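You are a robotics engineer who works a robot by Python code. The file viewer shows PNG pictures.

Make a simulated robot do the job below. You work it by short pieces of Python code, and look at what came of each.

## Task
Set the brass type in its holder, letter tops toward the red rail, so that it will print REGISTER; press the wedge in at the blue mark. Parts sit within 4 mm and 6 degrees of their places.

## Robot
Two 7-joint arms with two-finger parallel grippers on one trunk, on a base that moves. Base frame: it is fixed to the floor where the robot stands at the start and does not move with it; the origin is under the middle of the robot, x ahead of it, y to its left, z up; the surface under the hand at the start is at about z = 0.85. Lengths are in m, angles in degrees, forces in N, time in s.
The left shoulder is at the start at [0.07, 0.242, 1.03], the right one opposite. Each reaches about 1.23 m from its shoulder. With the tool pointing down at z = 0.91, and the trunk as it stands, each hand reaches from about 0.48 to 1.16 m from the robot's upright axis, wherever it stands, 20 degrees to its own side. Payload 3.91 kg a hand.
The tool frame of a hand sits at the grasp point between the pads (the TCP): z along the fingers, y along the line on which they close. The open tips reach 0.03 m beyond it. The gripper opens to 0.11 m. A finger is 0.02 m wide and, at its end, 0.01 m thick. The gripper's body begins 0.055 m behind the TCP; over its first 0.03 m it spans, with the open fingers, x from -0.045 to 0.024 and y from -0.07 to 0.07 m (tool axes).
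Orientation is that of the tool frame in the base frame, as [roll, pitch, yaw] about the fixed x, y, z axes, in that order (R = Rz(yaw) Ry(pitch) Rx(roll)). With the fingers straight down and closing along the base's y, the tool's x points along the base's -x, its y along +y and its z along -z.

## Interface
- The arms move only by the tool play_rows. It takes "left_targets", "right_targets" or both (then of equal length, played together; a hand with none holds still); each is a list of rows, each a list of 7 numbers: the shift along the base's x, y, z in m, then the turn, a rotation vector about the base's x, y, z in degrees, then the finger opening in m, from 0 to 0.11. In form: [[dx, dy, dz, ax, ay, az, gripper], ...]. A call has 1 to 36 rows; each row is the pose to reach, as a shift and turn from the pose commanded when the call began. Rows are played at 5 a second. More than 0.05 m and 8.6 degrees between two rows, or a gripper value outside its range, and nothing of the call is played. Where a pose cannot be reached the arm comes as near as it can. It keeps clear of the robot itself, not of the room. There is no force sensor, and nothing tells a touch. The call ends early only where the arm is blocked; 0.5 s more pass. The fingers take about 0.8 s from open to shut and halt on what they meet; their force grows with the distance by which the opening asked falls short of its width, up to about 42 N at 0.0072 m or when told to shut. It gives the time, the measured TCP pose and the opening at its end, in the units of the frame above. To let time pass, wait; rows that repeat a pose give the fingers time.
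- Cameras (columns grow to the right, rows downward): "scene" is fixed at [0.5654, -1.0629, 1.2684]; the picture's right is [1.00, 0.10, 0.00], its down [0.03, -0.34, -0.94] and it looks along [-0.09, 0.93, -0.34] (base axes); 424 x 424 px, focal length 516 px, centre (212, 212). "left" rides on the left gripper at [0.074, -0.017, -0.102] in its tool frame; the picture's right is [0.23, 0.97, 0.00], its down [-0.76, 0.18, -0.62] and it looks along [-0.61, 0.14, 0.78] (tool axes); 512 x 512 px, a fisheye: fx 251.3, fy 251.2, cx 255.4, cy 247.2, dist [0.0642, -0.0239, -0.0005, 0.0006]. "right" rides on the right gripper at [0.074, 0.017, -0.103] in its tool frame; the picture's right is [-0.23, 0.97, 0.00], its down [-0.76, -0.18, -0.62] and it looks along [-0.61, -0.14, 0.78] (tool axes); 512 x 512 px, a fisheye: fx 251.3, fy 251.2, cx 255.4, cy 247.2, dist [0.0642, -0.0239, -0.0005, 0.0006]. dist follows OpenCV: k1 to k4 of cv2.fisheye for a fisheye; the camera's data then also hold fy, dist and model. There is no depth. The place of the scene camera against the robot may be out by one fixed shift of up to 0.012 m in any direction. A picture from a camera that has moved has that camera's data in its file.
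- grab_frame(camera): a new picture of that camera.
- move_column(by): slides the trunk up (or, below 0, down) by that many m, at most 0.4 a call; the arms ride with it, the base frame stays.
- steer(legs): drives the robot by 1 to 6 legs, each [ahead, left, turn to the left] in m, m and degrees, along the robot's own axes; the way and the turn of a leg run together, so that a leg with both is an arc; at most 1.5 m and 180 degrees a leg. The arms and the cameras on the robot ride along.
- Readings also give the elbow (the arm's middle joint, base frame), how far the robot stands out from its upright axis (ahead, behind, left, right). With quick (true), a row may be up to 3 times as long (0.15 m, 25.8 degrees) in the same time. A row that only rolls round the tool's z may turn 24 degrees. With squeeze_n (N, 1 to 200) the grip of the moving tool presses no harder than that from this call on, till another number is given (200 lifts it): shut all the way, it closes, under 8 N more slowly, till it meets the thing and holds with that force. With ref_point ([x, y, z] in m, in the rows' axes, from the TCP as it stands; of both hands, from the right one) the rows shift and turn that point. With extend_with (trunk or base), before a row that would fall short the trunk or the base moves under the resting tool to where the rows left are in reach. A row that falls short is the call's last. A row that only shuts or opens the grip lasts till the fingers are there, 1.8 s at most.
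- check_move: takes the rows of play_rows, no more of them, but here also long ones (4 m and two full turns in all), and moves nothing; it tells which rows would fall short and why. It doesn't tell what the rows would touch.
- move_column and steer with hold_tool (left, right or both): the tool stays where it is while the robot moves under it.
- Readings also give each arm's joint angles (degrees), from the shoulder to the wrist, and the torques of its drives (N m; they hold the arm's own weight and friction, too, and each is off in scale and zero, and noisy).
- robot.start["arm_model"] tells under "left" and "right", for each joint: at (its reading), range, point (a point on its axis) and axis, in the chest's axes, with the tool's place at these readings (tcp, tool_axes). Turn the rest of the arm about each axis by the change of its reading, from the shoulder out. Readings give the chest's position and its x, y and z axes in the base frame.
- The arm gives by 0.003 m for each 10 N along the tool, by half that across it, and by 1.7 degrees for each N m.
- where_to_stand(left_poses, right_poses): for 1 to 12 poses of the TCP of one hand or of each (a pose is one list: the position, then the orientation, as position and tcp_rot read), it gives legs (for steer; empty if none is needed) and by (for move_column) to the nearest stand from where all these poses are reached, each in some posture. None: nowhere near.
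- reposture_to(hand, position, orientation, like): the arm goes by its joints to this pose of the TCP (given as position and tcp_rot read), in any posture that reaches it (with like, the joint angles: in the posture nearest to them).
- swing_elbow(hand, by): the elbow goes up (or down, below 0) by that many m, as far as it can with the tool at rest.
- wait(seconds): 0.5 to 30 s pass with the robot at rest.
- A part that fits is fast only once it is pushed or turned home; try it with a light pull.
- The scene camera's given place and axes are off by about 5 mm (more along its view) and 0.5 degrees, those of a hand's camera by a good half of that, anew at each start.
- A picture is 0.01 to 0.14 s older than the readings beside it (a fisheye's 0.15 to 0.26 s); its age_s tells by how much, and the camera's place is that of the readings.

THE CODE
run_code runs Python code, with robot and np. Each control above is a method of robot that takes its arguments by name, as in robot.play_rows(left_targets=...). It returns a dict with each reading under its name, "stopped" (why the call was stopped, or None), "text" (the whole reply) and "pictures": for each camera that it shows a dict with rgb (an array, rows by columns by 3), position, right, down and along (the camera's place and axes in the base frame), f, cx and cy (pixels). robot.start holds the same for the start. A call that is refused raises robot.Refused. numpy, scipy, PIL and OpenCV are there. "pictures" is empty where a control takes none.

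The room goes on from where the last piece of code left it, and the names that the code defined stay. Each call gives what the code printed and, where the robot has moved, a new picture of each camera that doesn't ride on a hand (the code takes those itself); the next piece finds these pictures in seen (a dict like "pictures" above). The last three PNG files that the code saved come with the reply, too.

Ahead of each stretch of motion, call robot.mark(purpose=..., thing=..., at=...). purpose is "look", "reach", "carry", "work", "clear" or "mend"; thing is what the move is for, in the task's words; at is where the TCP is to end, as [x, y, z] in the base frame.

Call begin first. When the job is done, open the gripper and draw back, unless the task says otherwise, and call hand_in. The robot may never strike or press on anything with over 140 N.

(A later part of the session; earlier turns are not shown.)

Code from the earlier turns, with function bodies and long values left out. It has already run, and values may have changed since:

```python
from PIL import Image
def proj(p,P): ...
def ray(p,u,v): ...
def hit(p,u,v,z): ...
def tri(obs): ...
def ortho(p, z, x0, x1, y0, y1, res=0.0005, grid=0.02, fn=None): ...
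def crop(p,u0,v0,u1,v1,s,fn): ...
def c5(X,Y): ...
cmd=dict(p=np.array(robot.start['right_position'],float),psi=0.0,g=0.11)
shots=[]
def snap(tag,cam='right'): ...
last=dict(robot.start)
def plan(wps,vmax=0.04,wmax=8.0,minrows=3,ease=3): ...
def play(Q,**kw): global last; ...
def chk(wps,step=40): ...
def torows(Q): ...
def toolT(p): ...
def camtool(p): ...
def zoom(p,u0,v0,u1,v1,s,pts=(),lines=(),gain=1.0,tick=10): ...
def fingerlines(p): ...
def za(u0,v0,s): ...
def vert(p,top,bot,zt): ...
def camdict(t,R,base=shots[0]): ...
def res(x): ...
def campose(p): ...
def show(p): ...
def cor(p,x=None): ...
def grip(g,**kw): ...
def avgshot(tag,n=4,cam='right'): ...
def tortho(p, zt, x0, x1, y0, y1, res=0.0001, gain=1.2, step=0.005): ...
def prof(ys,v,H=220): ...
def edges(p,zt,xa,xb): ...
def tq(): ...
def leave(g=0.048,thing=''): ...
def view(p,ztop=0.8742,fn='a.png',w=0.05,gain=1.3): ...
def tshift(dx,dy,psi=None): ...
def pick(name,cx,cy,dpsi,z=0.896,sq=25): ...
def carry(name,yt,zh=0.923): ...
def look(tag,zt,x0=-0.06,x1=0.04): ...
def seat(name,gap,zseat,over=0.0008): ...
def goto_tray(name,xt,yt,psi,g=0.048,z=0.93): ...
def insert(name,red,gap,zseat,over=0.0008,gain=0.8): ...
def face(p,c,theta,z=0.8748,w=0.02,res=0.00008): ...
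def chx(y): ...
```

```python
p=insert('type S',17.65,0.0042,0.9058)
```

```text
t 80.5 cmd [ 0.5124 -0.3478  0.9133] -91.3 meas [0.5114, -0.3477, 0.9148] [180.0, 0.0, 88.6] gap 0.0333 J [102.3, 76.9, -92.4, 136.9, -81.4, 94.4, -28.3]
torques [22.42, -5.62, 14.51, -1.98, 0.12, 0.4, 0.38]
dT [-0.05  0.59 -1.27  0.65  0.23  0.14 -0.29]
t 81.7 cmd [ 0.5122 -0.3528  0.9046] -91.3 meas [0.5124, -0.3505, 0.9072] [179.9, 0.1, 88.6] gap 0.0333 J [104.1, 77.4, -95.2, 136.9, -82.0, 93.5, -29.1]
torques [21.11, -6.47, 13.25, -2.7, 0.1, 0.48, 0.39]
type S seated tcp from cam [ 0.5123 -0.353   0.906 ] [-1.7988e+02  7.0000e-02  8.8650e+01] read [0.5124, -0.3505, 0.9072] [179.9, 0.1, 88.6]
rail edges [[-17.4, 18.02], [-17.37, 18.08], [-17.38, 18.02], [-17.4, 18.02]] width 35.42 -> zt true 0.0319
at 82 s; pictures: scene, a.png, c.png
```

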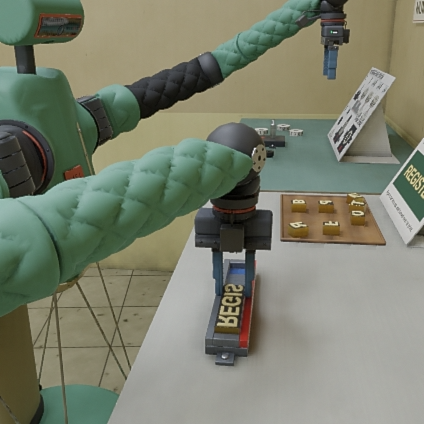

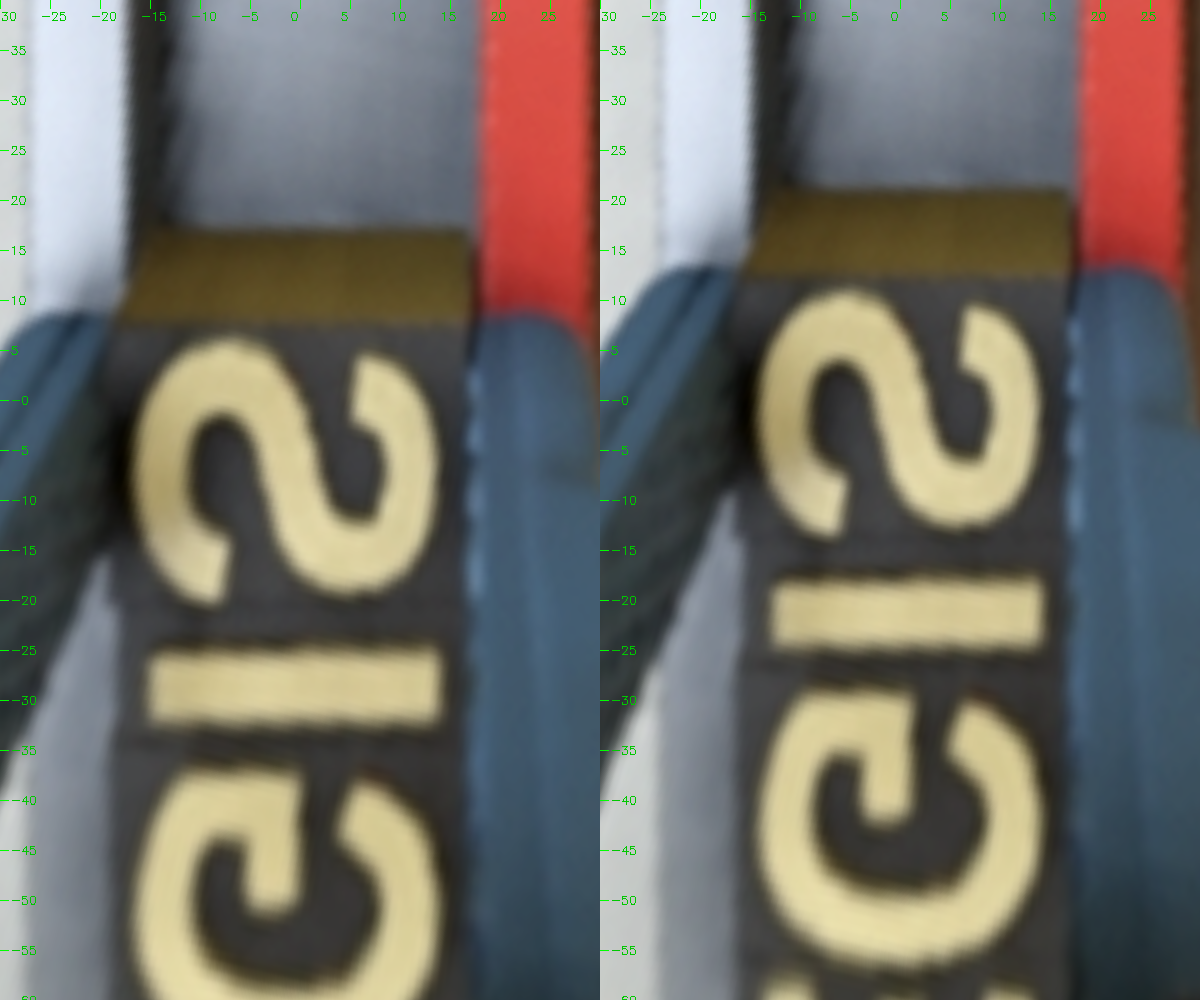

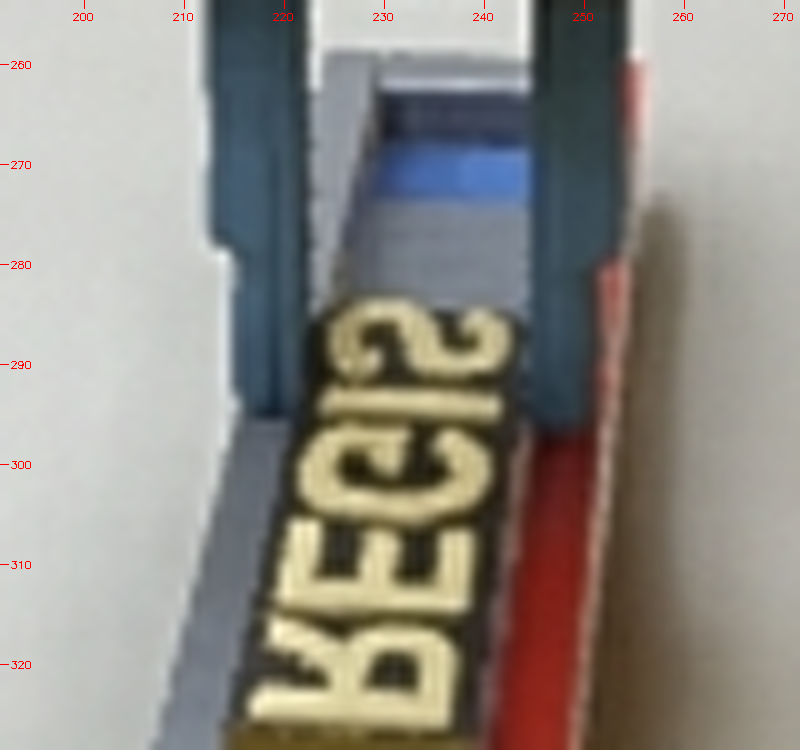

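```python
Image.fromarray(tortho(p,0.0319,0.0,0.135,-0.03,0.03,0.000125,1.1)[0]).save('a.png')
x,y,z=cmd['p']
for ps in (69.2,72,-290.8,-294):
    d=ps+91.3
    chk([(x,y,0.955,-91.3,.046),(0.75,0.07,0.955,-91.3+d*.95,.046),(0.772,0.1023,0.93,ps,.046),(0.772,0.1023,0.896,ps,.046)],step=12)
```

```text
[-91, -80, -68, -56, -44, -33, -21, -9, 3, 14, 26, 38, 49, 61, 69, 69]
right hand would fall short: row 15, 16 (row 15: joint 7 at its end (1 is at the shoulder); short by 0.013 m and 2.0 degrees; another posture of the arm reaches the last pose; with extend_with the robot looks for a place from which the rows are in reach)
[-91, -79, -67, -55, -44, -32, -20, -8, 4, 16, 28, 40, 52, 64, 72, 72]
right hand would fall short: row 15, 16 (row 15: joint 7 at its end (1 is at the shoulder); short by 0.027 m and 5.0 degrees; another posture of the arm reaches the last pose; with extend_with the robot looks for a place from which the rows are in reach)
[-91, -103, -115, -127, -139, -151, -162, -174, -186, -198, -210, -222, -233, -245, -257, -269, -281, -291, -291]
every row is in reach
[-91, -103, -114, -125, -137, -148, -159, -171, -182, -193, -205, -216, -227, -239, -250, -261, -273, -284, -294, -294]
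every row is in reach
at 82 s; pictures: scene, a.png
```

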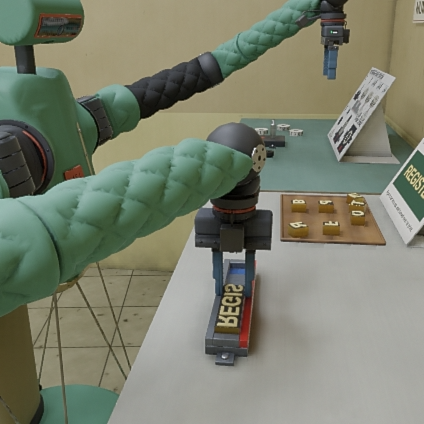

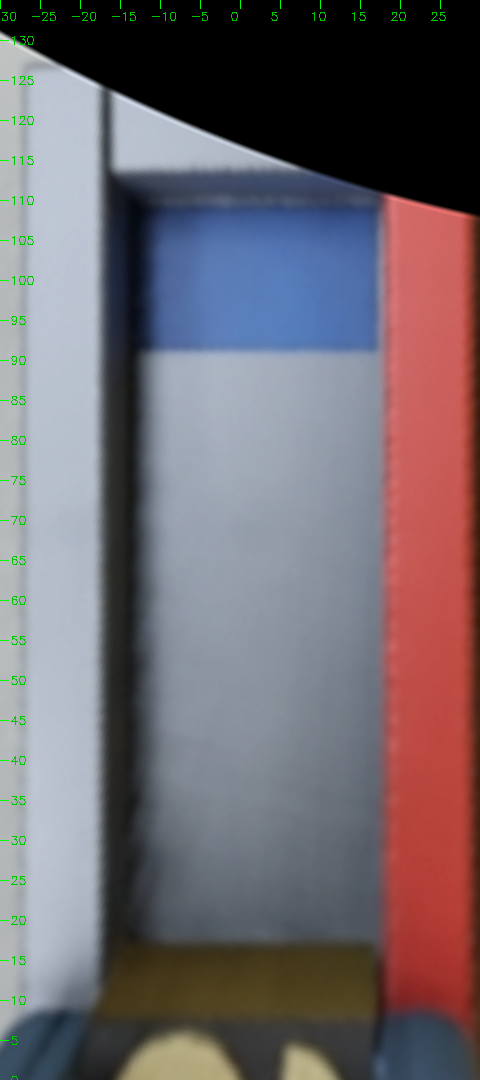

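```python
leave(0.046,thing='type S')
p=goto_tray('type T',0.772,0.1025,-290.8,g=0.046)
```

```text
t 82.6 cmd [ 0.5122 -0.3528  0.9046] -91.3 meas [0.5116, -0.3515, 0.9067] [179.9, 0.0, 88.6] gap 0.0455 J [104.0, 77.5, -95.2, 136.9, -82.1, 93.4, -29.1]
t 89.0 cmd [0.772  0.1025 0.93  ] -290.8 meas [0.7691, 0.1044, 0.9295] [179.8, 0.1, -110.9] gap 0.0455 J [126.1, 8.1, -127.4, 91.9, -50.8, 63.2, 172.9]
torques [47.31, 5.76, 13.54, -9.83, -0.32, 0.35, 0.49]
pre type T tcp from cam [0.7714 0.106  0.9296] [ 1.7981e+02  1.0000e-02 -1.1092e+02] read [0.7691, 0.1044, 0.9295] [179.8, 0.1, -110.9]
at 89 s; pictures: scene, a.png, b.png
```

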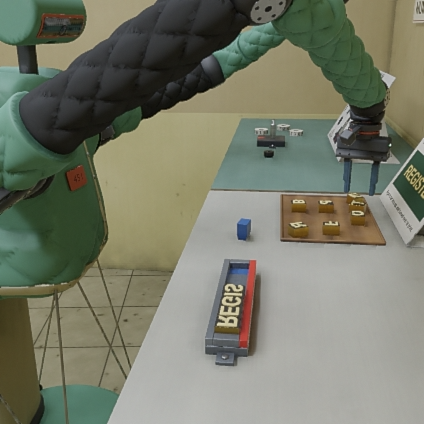

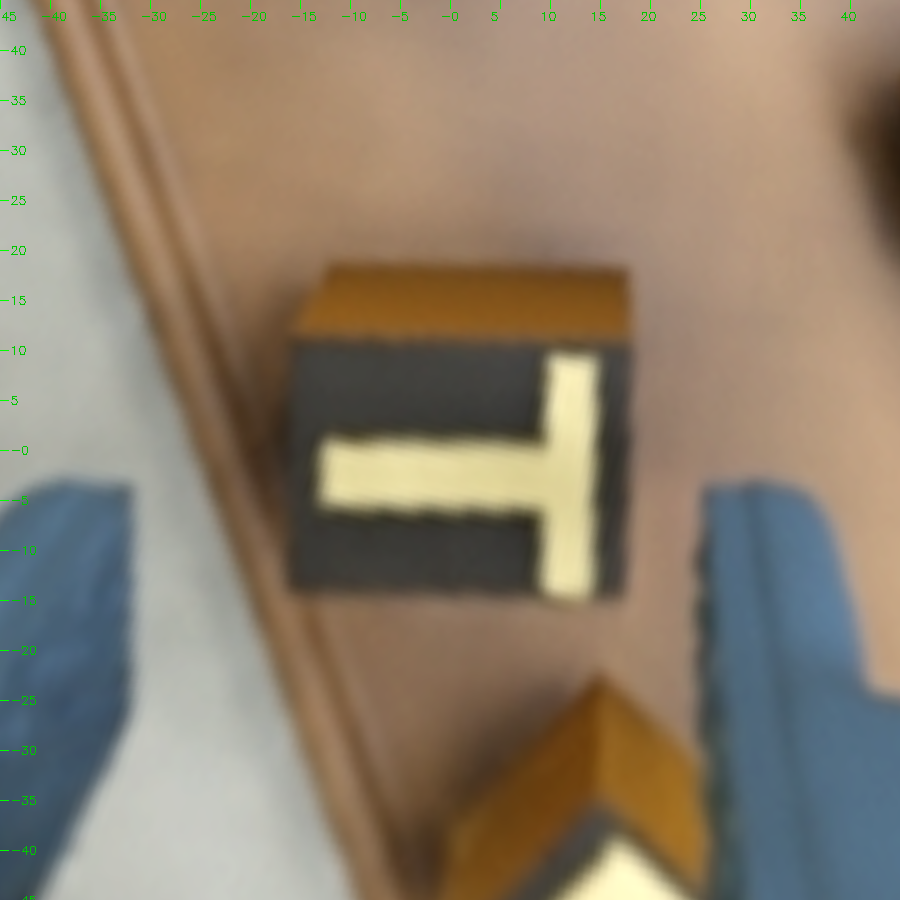

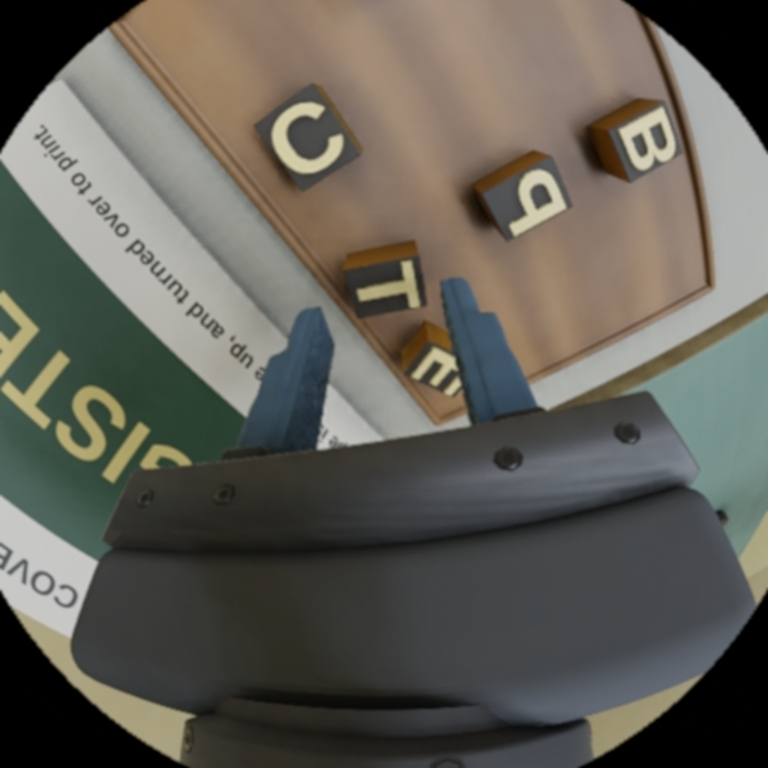

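```python
print(last['right_elbow'],last['chest position'])
p=pick('type T',-0.0019,0.00095,0.0)
```

```text
[0.5156, -0.2881, 1.33] [0.0107, 0.0029, 1.0279]
t 91.0 cmd [0.7722 0.1045 0.896 ] -290.8 meas [0.7712, 0.106, 0.8967] [179.8, 0.0, -110.9] gap 0.0455 J [124.8, 7.1, -129.3, 92.3, -51.4, 60.3, 173.2]
t 92.1 cmd [0.7722 0.1045 0.896 ] -290.8 meas [0.7708, 0.1065, 0.8964] [179.9, -0.2, -110.8] gap 0.0335 J [124.8, 7.0, -129.4, 92.3, -51.5, 60.3, 173.3]
grip type T tcp from cam [0.7716 0.1058 0.8945] [ 1.7989e+02 -8.0000e-02 -1.1091e+02] read [0.7708, 0.1065, 0.8964] [179.9, -0.2, -110.8]
at 92 s; pictures: scene, a.png
```

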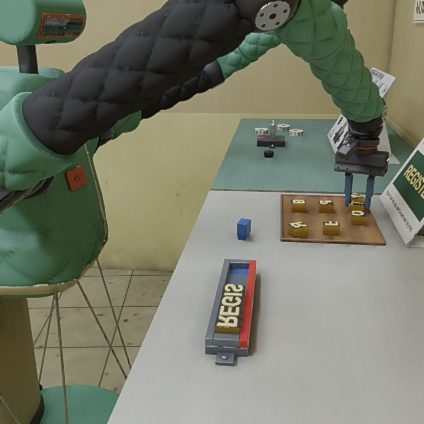

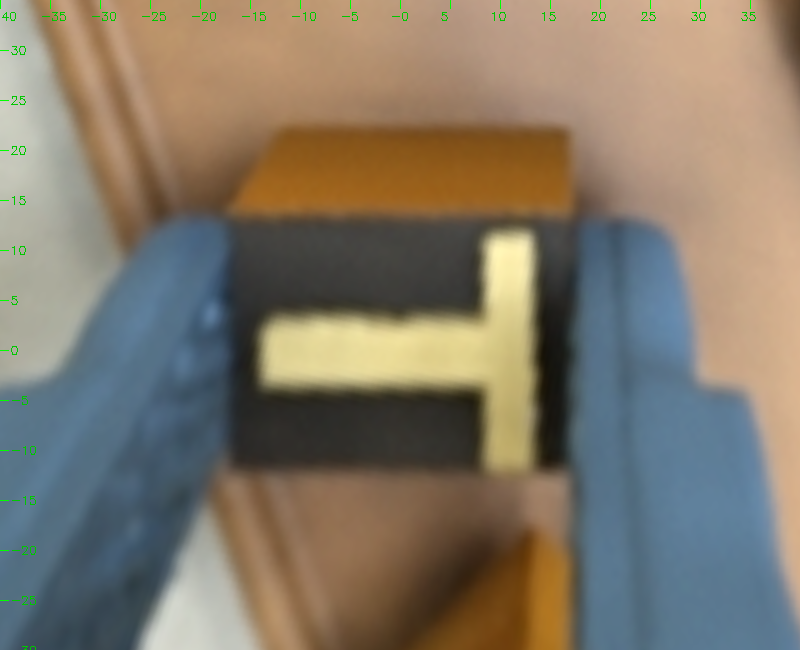

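```python
p=carry('type T',-0.3228,0.9225)
```

```text
t 98.8 cmd [ 0.5133 -0.3228  0.9225] -91.3 meas [0.5119, -0.3227, 0.9235] [-179.8, 0.2, 88.5] gap 0.0336 J [125.2, 72.2, -115.9, 137.2, -77.6, 87.9, -26.1]
torques [23.27, -16.5, 14.06, -5.81, -0.14, 0.1, 0.45]
type T hover tcp from cam [ 0.5117 -0.323   0.9222] [-1.798e+02  1.400e-01  8.846e+01] read [0.5119, -0.3227, 0.9235] [-179.8, 0.2, 88.5]
rail edges [[-16.48, 19.11], [-16.51, 19.03], [-16.59, 18.89], [-16.76, 18.82]] width 35.55 -> zt true 0.0489
at 99 s; pictures: scene, a.png, c.png
```

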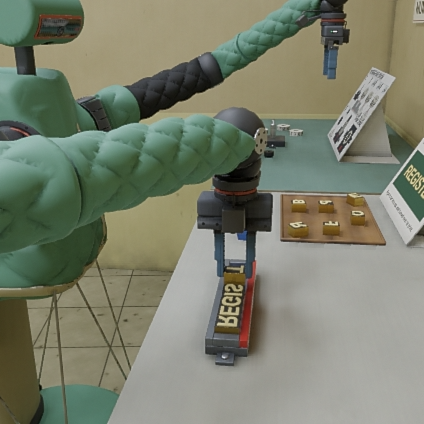

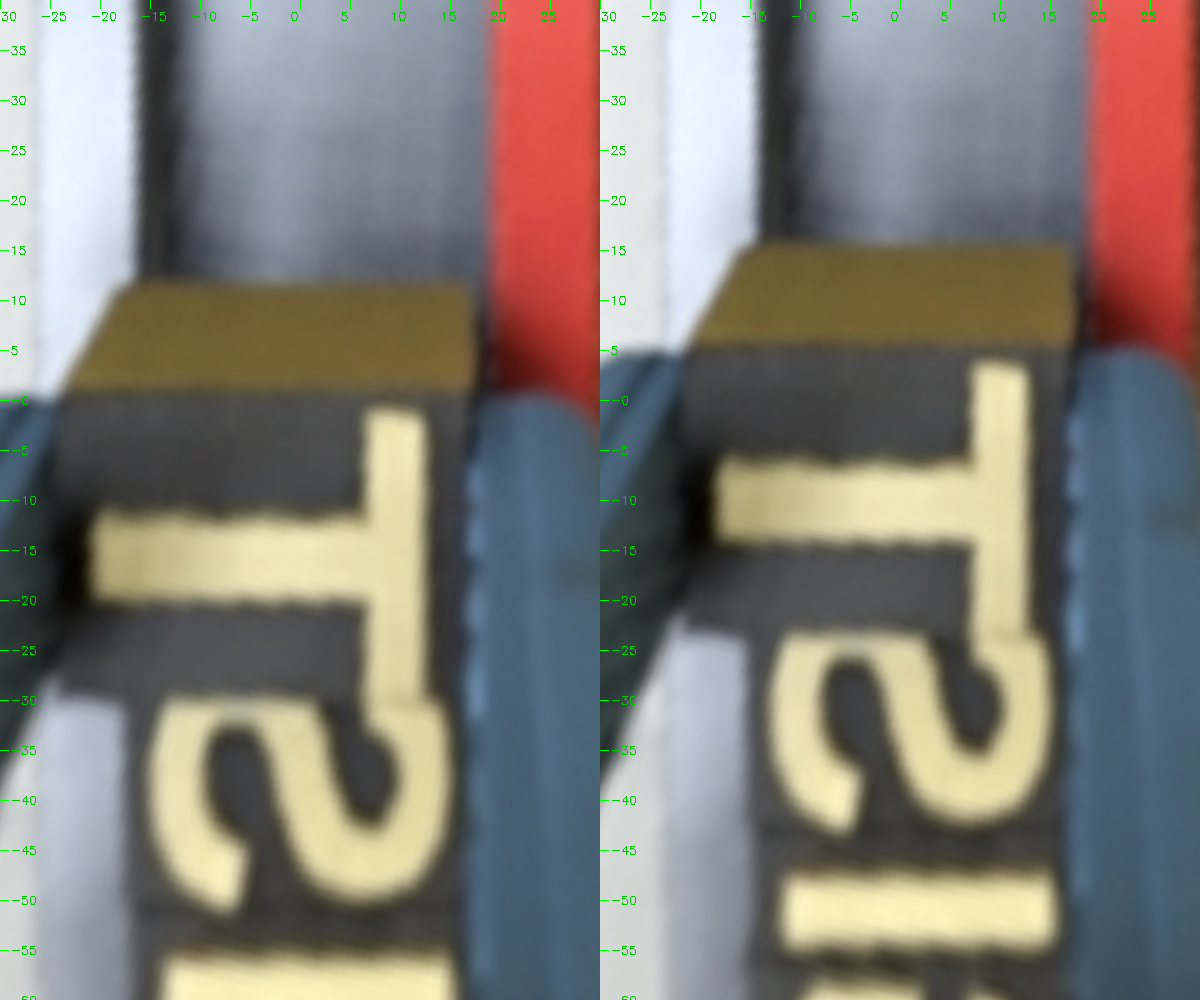

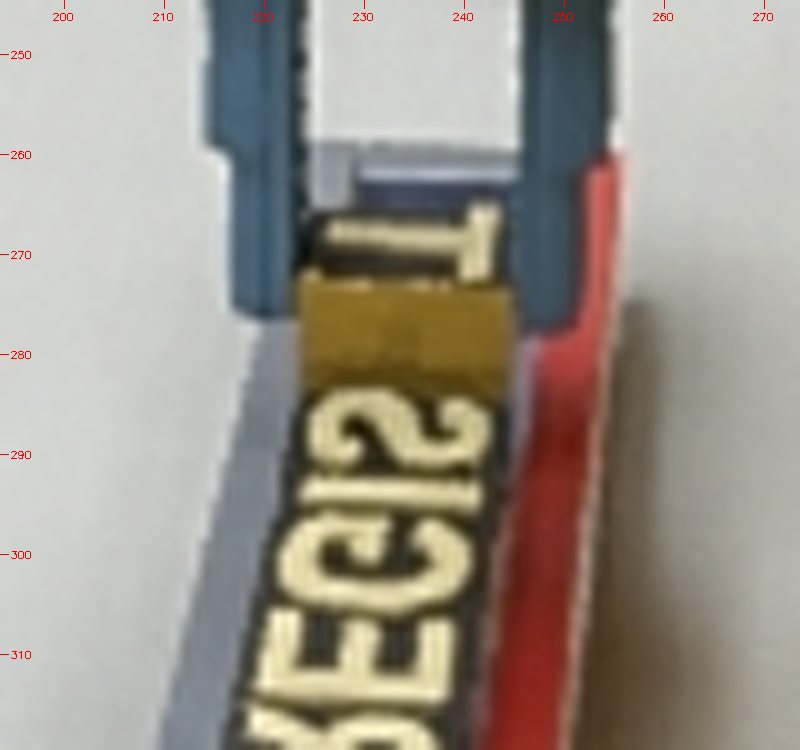

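```python
p=insert('type T',19.25,0.0055,0.9056,gain=0.9)
```

```text
t 99.7 cmd [ 0.5143 -0.3228  0.9131] -91.3 meas [0.5122, -0.3227, 0.9148] [-179.8, 0.2, 88.5] gap 0.0336 J [124.3, 72.3, -116.2, 137.2, -78.6, 87.4, -26.1]
torques [24.84, -16.42, 15.69, -4.57, -0.01, 0.01, 0.38]
dT [ 1.57  0.08  1.63  1.24  0.13 -0.09 -0.07]
t 101.1 cmd [ 0.5142 -0.3291  0.9044] -91.3 meas [0.512, -0.3289, 0.9058] [-179.9, 0.2, 88.4] gap 0.0338 J [123.5, 73.1, -116.5, 137.3, -79.8, 87.2, -26.7]
torques [22.9, -15.25, 14.91, -4.37, -0.2, 0.3, 0.5]
type T seated tcp from cam [ 0.5146 -0.3279  0.9051] [-1.7992e+02  5.0000e-02  8.8500e+01] read [0.512, -0.3289, 0.9058] [-179.9, 0.2, 88.4]
rail edges [[-18.69, 17.1], [-18.76, 17.02], [-18.79, 17.01], [-18.86, 16.79]] width 35.76 -> zt true 0.0305
at 101 s; pictures: scene, a.png, c.png
```

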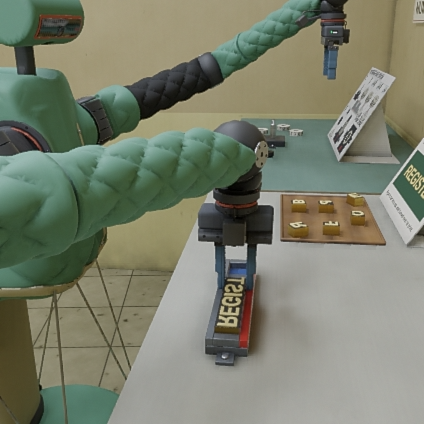

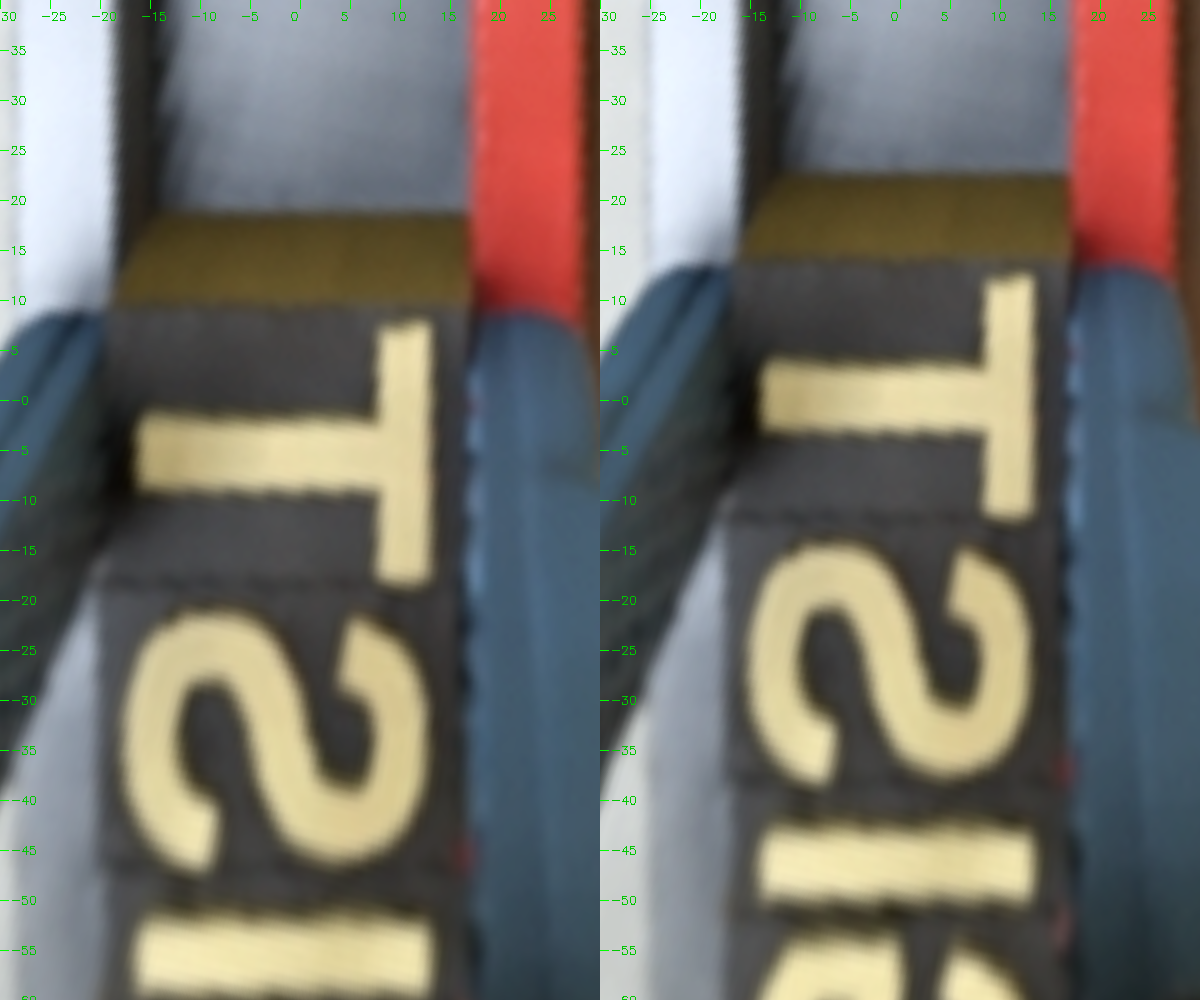

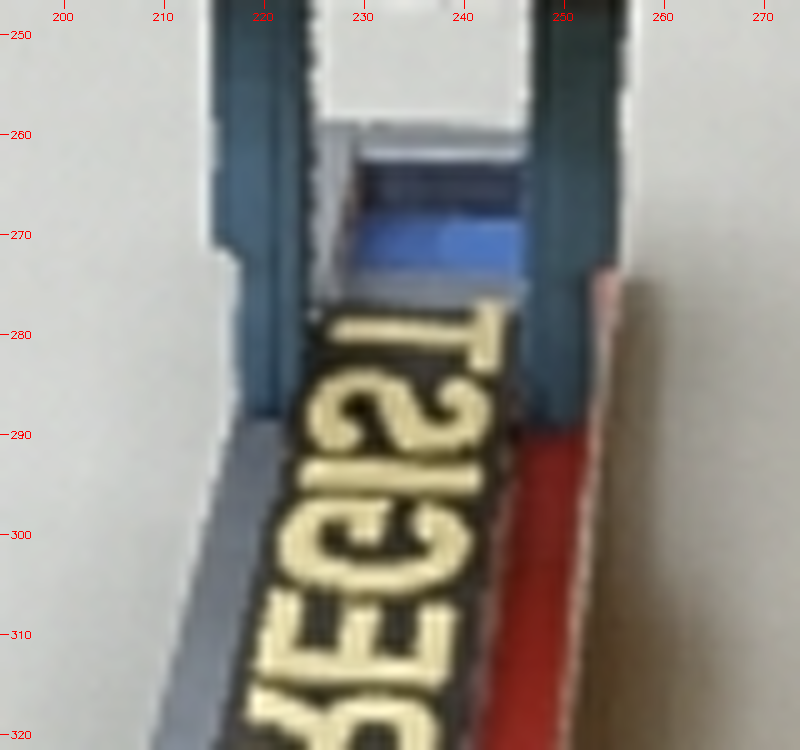

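```python
leave(0.046,thing='type T')
p=goto_tray('type E (second)',0.7745,0.1587,-154.6,g=0.046)
```

```text
t 101.9 cmd [ 0.5142 -0.3291  0.9044] -91.3 meas [0.5118, -0.3289, 0.9057] [-179.9, 0.1, 88.5] gap 0.0453 J [123.4, 73.1, -116.4, 137.2, -79.8, 87.1, -26.8]
t 105.8 cmd [0.7745 0.1587 0.93  ] -154.6 meas [0.7719, 0.1587, 0.9306] [179.7, 0.1, 25.7] gap 0.0455 J [114.9, 8.8, -112.2, 87.4, -64.3, 74.5, 44.8]
torques [50.12, 5.74, 16.09, -6.98, -0.04, -0.02, 0.64]
pre type E (second) tcp from cam [0.7729 0.1586 0.9295] [179.74   0.19  25.65] read [0.7719, 0.1587, 0.9306] [179.7, 0.1, 25.7]
at 106 s; pictures: scene, a.png, b.png
```

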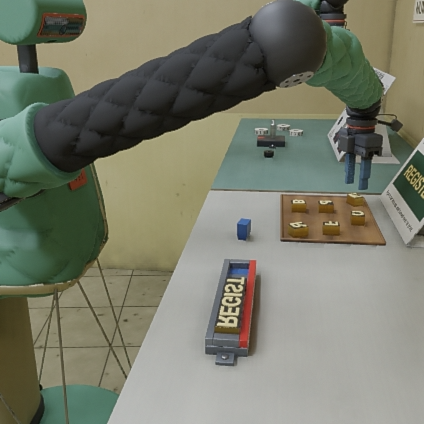

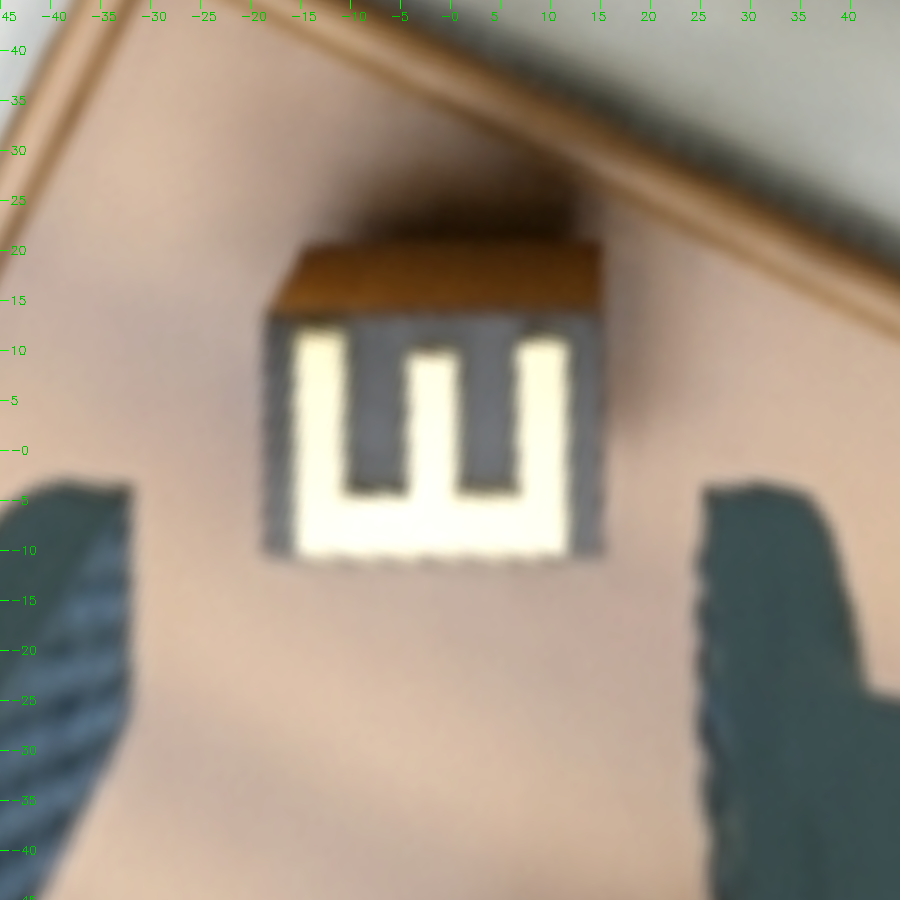

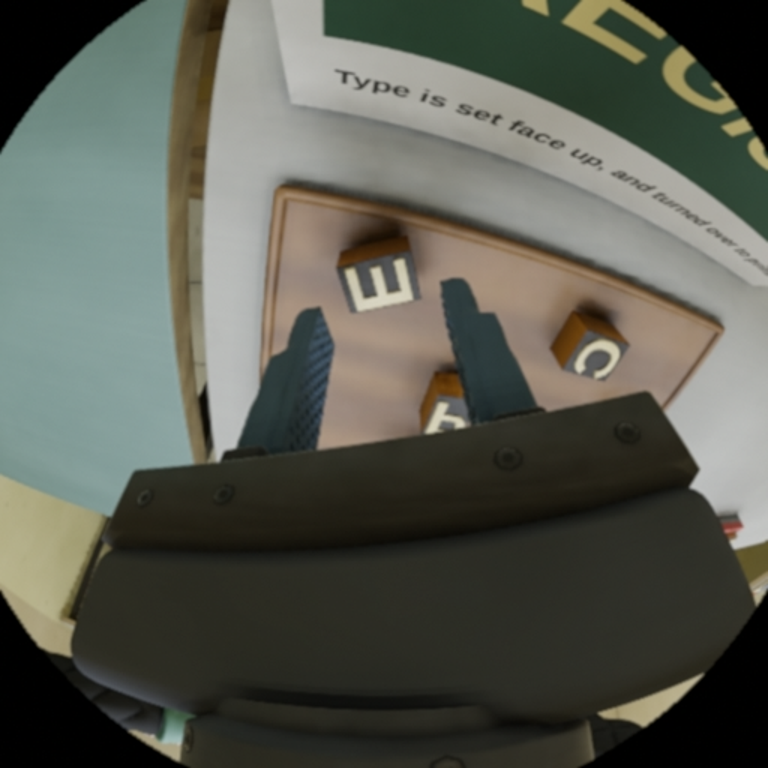

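```python
p=pick('type E (second)',0.0015,-0.0015,0.0)
```

```text
t 107.0 cmd [0.775  0.1611 0.896 ] -154.6 meas [0.7735, 0.1619, 0.8946] [179.7, 0.1, 25.8] gap 0.0455 J [112.9, 8.2, -113.2, 87.6, -66.0, 72.6, 45.5]
t 108.2 cmd [0.775  0.1611 0.896 ] -154.6 meas [0.7738, 0.1615, 0.8959] [-179.9, 0.2, 25.4] gap 0.0336 J [112.8, 8.3, -113.1, 87.5, -65.8, 72.5, 45.6]
grip type E (second) tcp from cam [0.7736 0.1621 0.8953] [-179.77    0.2    25.35] read [0.7738, 0.1615, 0.8959] [-179.9, 0.2, 25.4]
at 108 s; pictures: scene, a.png
```

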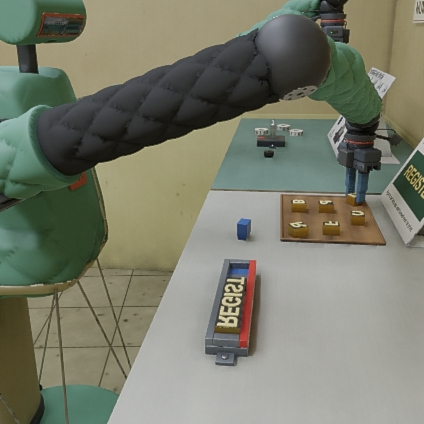

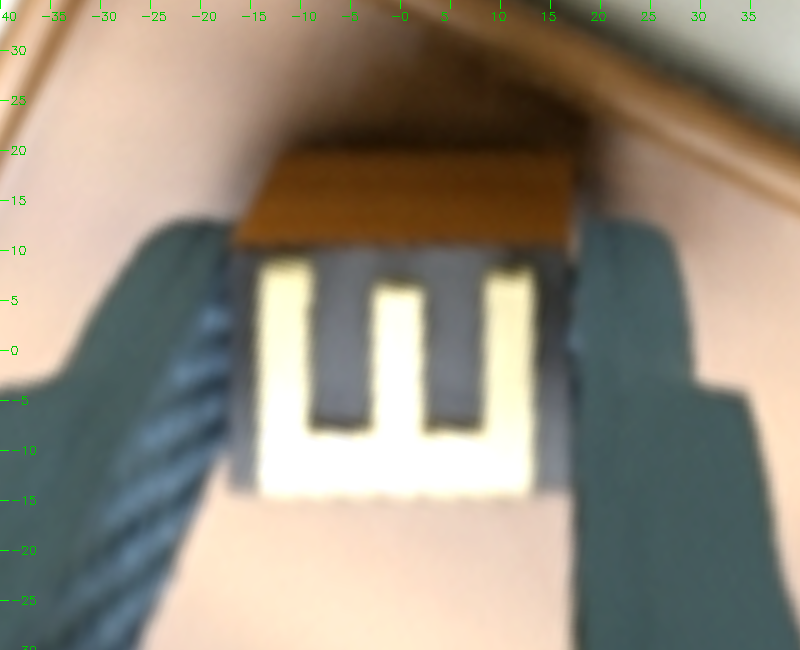

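```python
p=carry('type E (second)',-0.296,0.9222)
```

```text
t 112.3 cmd [ 0.514  -0.296   0.9222] -91.3 meas [0.512, -0.2958, 0.9234] [179.8, 0.2, 88.7] gap 0.0334 J [122.9, 69.0, -113.7, 137.8, -77.6, 86.6, -22.6]
torques [26.49, -14.06, 14.71, -4.65, -0.17, 0.09, 0.44]
type E (second) hover tcp from cam [ 0.513  -0.2948  0.9222] [179.96   0.21  88.72] read [0.512, -0.2958, 0.9234] [179.8, 0.2, 88.7]
rail edges [[-17.1, 18.31], [-17.08, 18.11], [-17.37, 18.21], [-16.61, 14.47]] width 34.31 -> zt true 0.0539
at 112 s; pictures: scene, a.png, c.png
```

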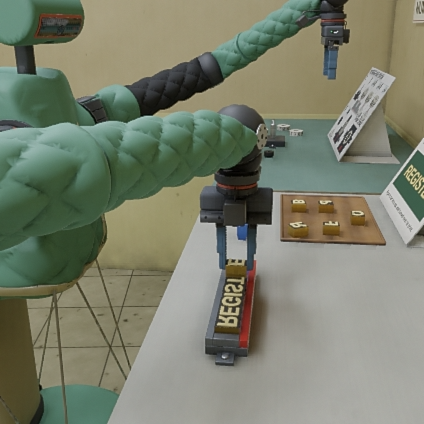

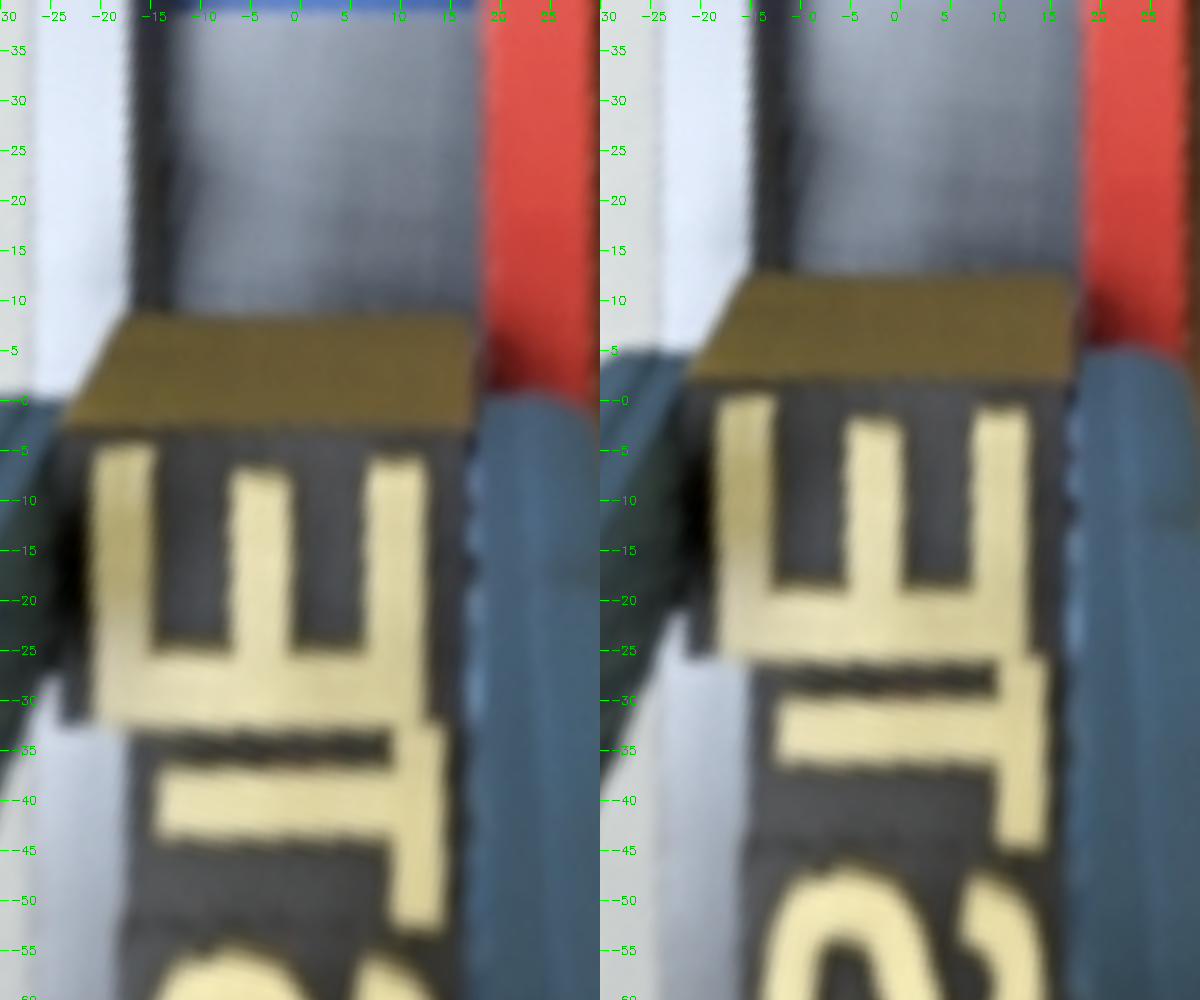

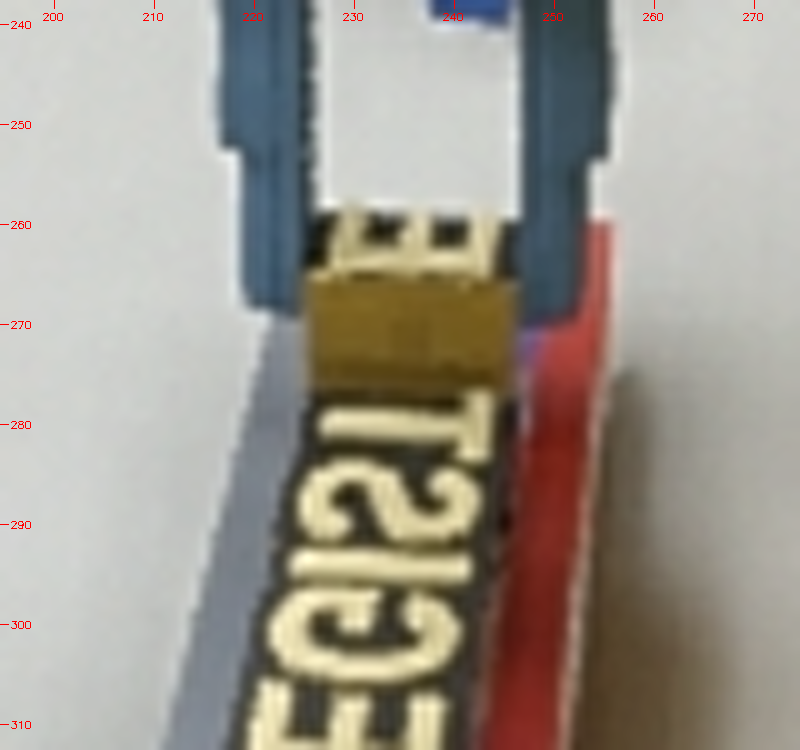

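```python
def look(tag,zt,x0=-0.06,x1=0.065,xs=(0.02,0.027)):
    p=avgshot(tag);show(p)
    E=np.array([edges(p,zt,a_,a_+0.006) for a_ in xs])*1000
    print('rail edges',np.round(E,2).tolist(),'width',np.round((E[:,1]-E[:,0]).mean(),2),'-> zt true',round((0.0997+zt)*35.45/(E[:,1]-E[:,0]).mean()-0.0997,4))
    Image.fromarray(np.hstack([tortho(p,zt,x0,x1,-0.03,0.03,0.0001,1.3)[0],tortho(p,zt-0.0095,x0,x1,-0.03,0.03,0.0001,1.3)[0]])).save('a.png')
    S2=robot.grab_frame(camera='scene')['pictures']['scene']
    u,v=proj(S2,[cmd['p'][0]+0.015,cmd['p'][1],0.88]).astype(int)
    Image.fromarray(zoom(S2,u-40,v-35,u+40,v+40,10,gain=1.2)).save('c.png')
    return p
p=insert('type E (second)',18.15,0.0055,0.9054)
```

```text
t 113.3 cmd [ 0.514  -0.296   0.9129] -91.3 meas [0.5133, -0.2947, 0.9126] [179.7, 0.2, 88.7] gap 0.0334 J [121.9, 69.2, -114.1, 138.0, -78.9, 86.0, -22.5]
torques [26.9, -13.05, 14.58, -3.59, 0.16, 0.13, 0.49]
dT [ 0.41  1.01 -0.13  1.06  0.33  0.04  0.05]
t 114.3 cmd [ 0.5138 -0.3023  0.9042] -91.3 meas [0.5125, -0.3005, 0.905] [179.7, 0.0, 88.5] gap 0.0334 J [122.2, 70.0, -115.4, 138.1, -79.7, 85.4, -23.2]
torques [23.48, -13.77, 13.16, -2.08, 0.44, 1.16, 0.74]
type E (second) seated tcp from cam [ 0.5142 -0.3012  0.9047] [1.7973e+02 3.0000e-02 8.8710e+01] read [0.5125, -0.3005, 0.905] [179.7, 0.0, 88.5]
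rail edges [[-17.68, 18.0], [-17.61, 18.1]] width 35.7 -> zt true 0.0305
at 114 s; pictures: scene, a.png, c.png
```

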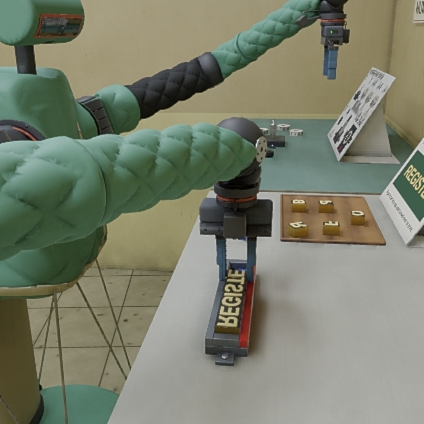

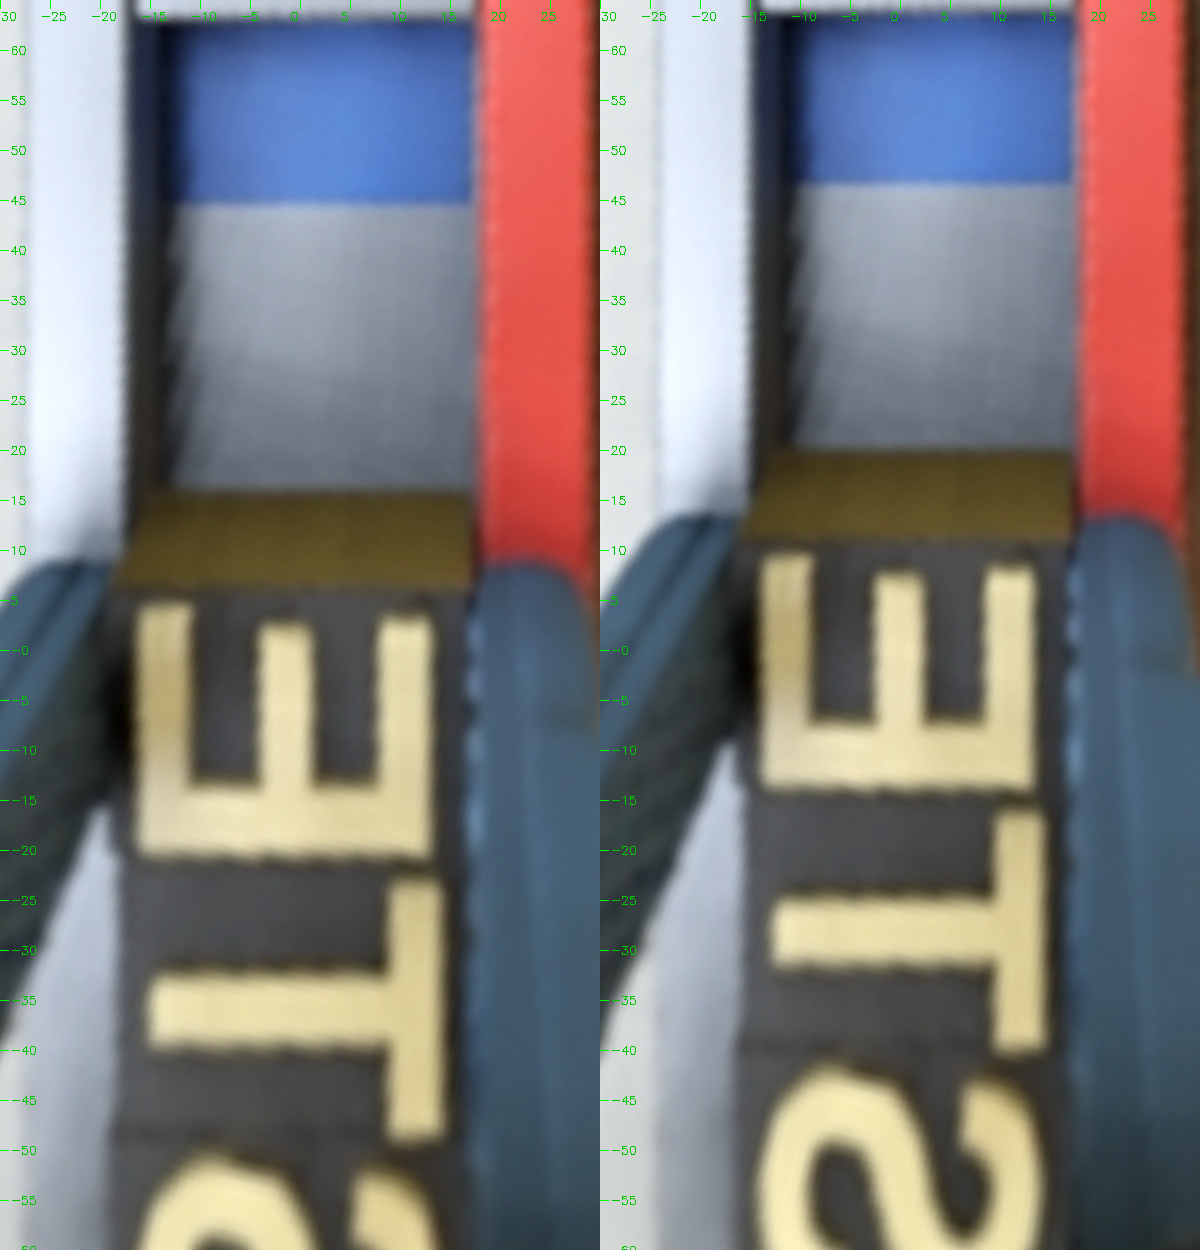

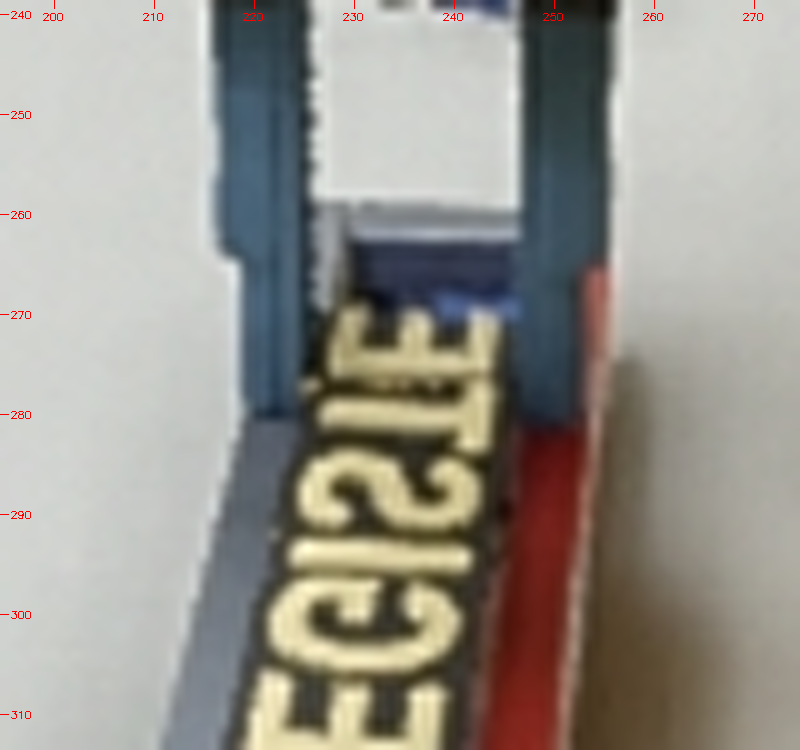

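```python
leave(0.046,thing='type E (second)')
p=goto_tray('type R (last)',0.6265,-0.0497,-243.9,g=0.046)
```

```text
t 115.3 cmd [ 0.5138 -0.3023  0.9042] -91.3 meas [0.5128, -0.302, 0.9058] [179.9, 0.1, 88.6] gap 0.0456 J [122.1, 70.1, -115.4, 137.9, -79.5, 85.5, -23.5]
t 120.2 cmd [ 0.6265 -0.0497  0.93  ] -243.9 meas [0.6269, -0.0488, 0.9306] [179.6, -0.1, -64.1] gap 0.0454 J [127.3, 30.9, -121.2, 119.7, -66.0, 67.4, 139.1]
torques [39.89, -3.47, 15.1, -6.81, -0.08, 0.29, 0.52]
pre type R (last) tcp from cam [ 0.6257 -0.0495  0.9293] [ 1.7968e+02 -9.0000e-02 -6.3970e+01] read [0.6269, -0.0488, 0.9306] [179.6, -0.1, -64.1]
at 120 s; pictures: scene, a.png, b.png
```

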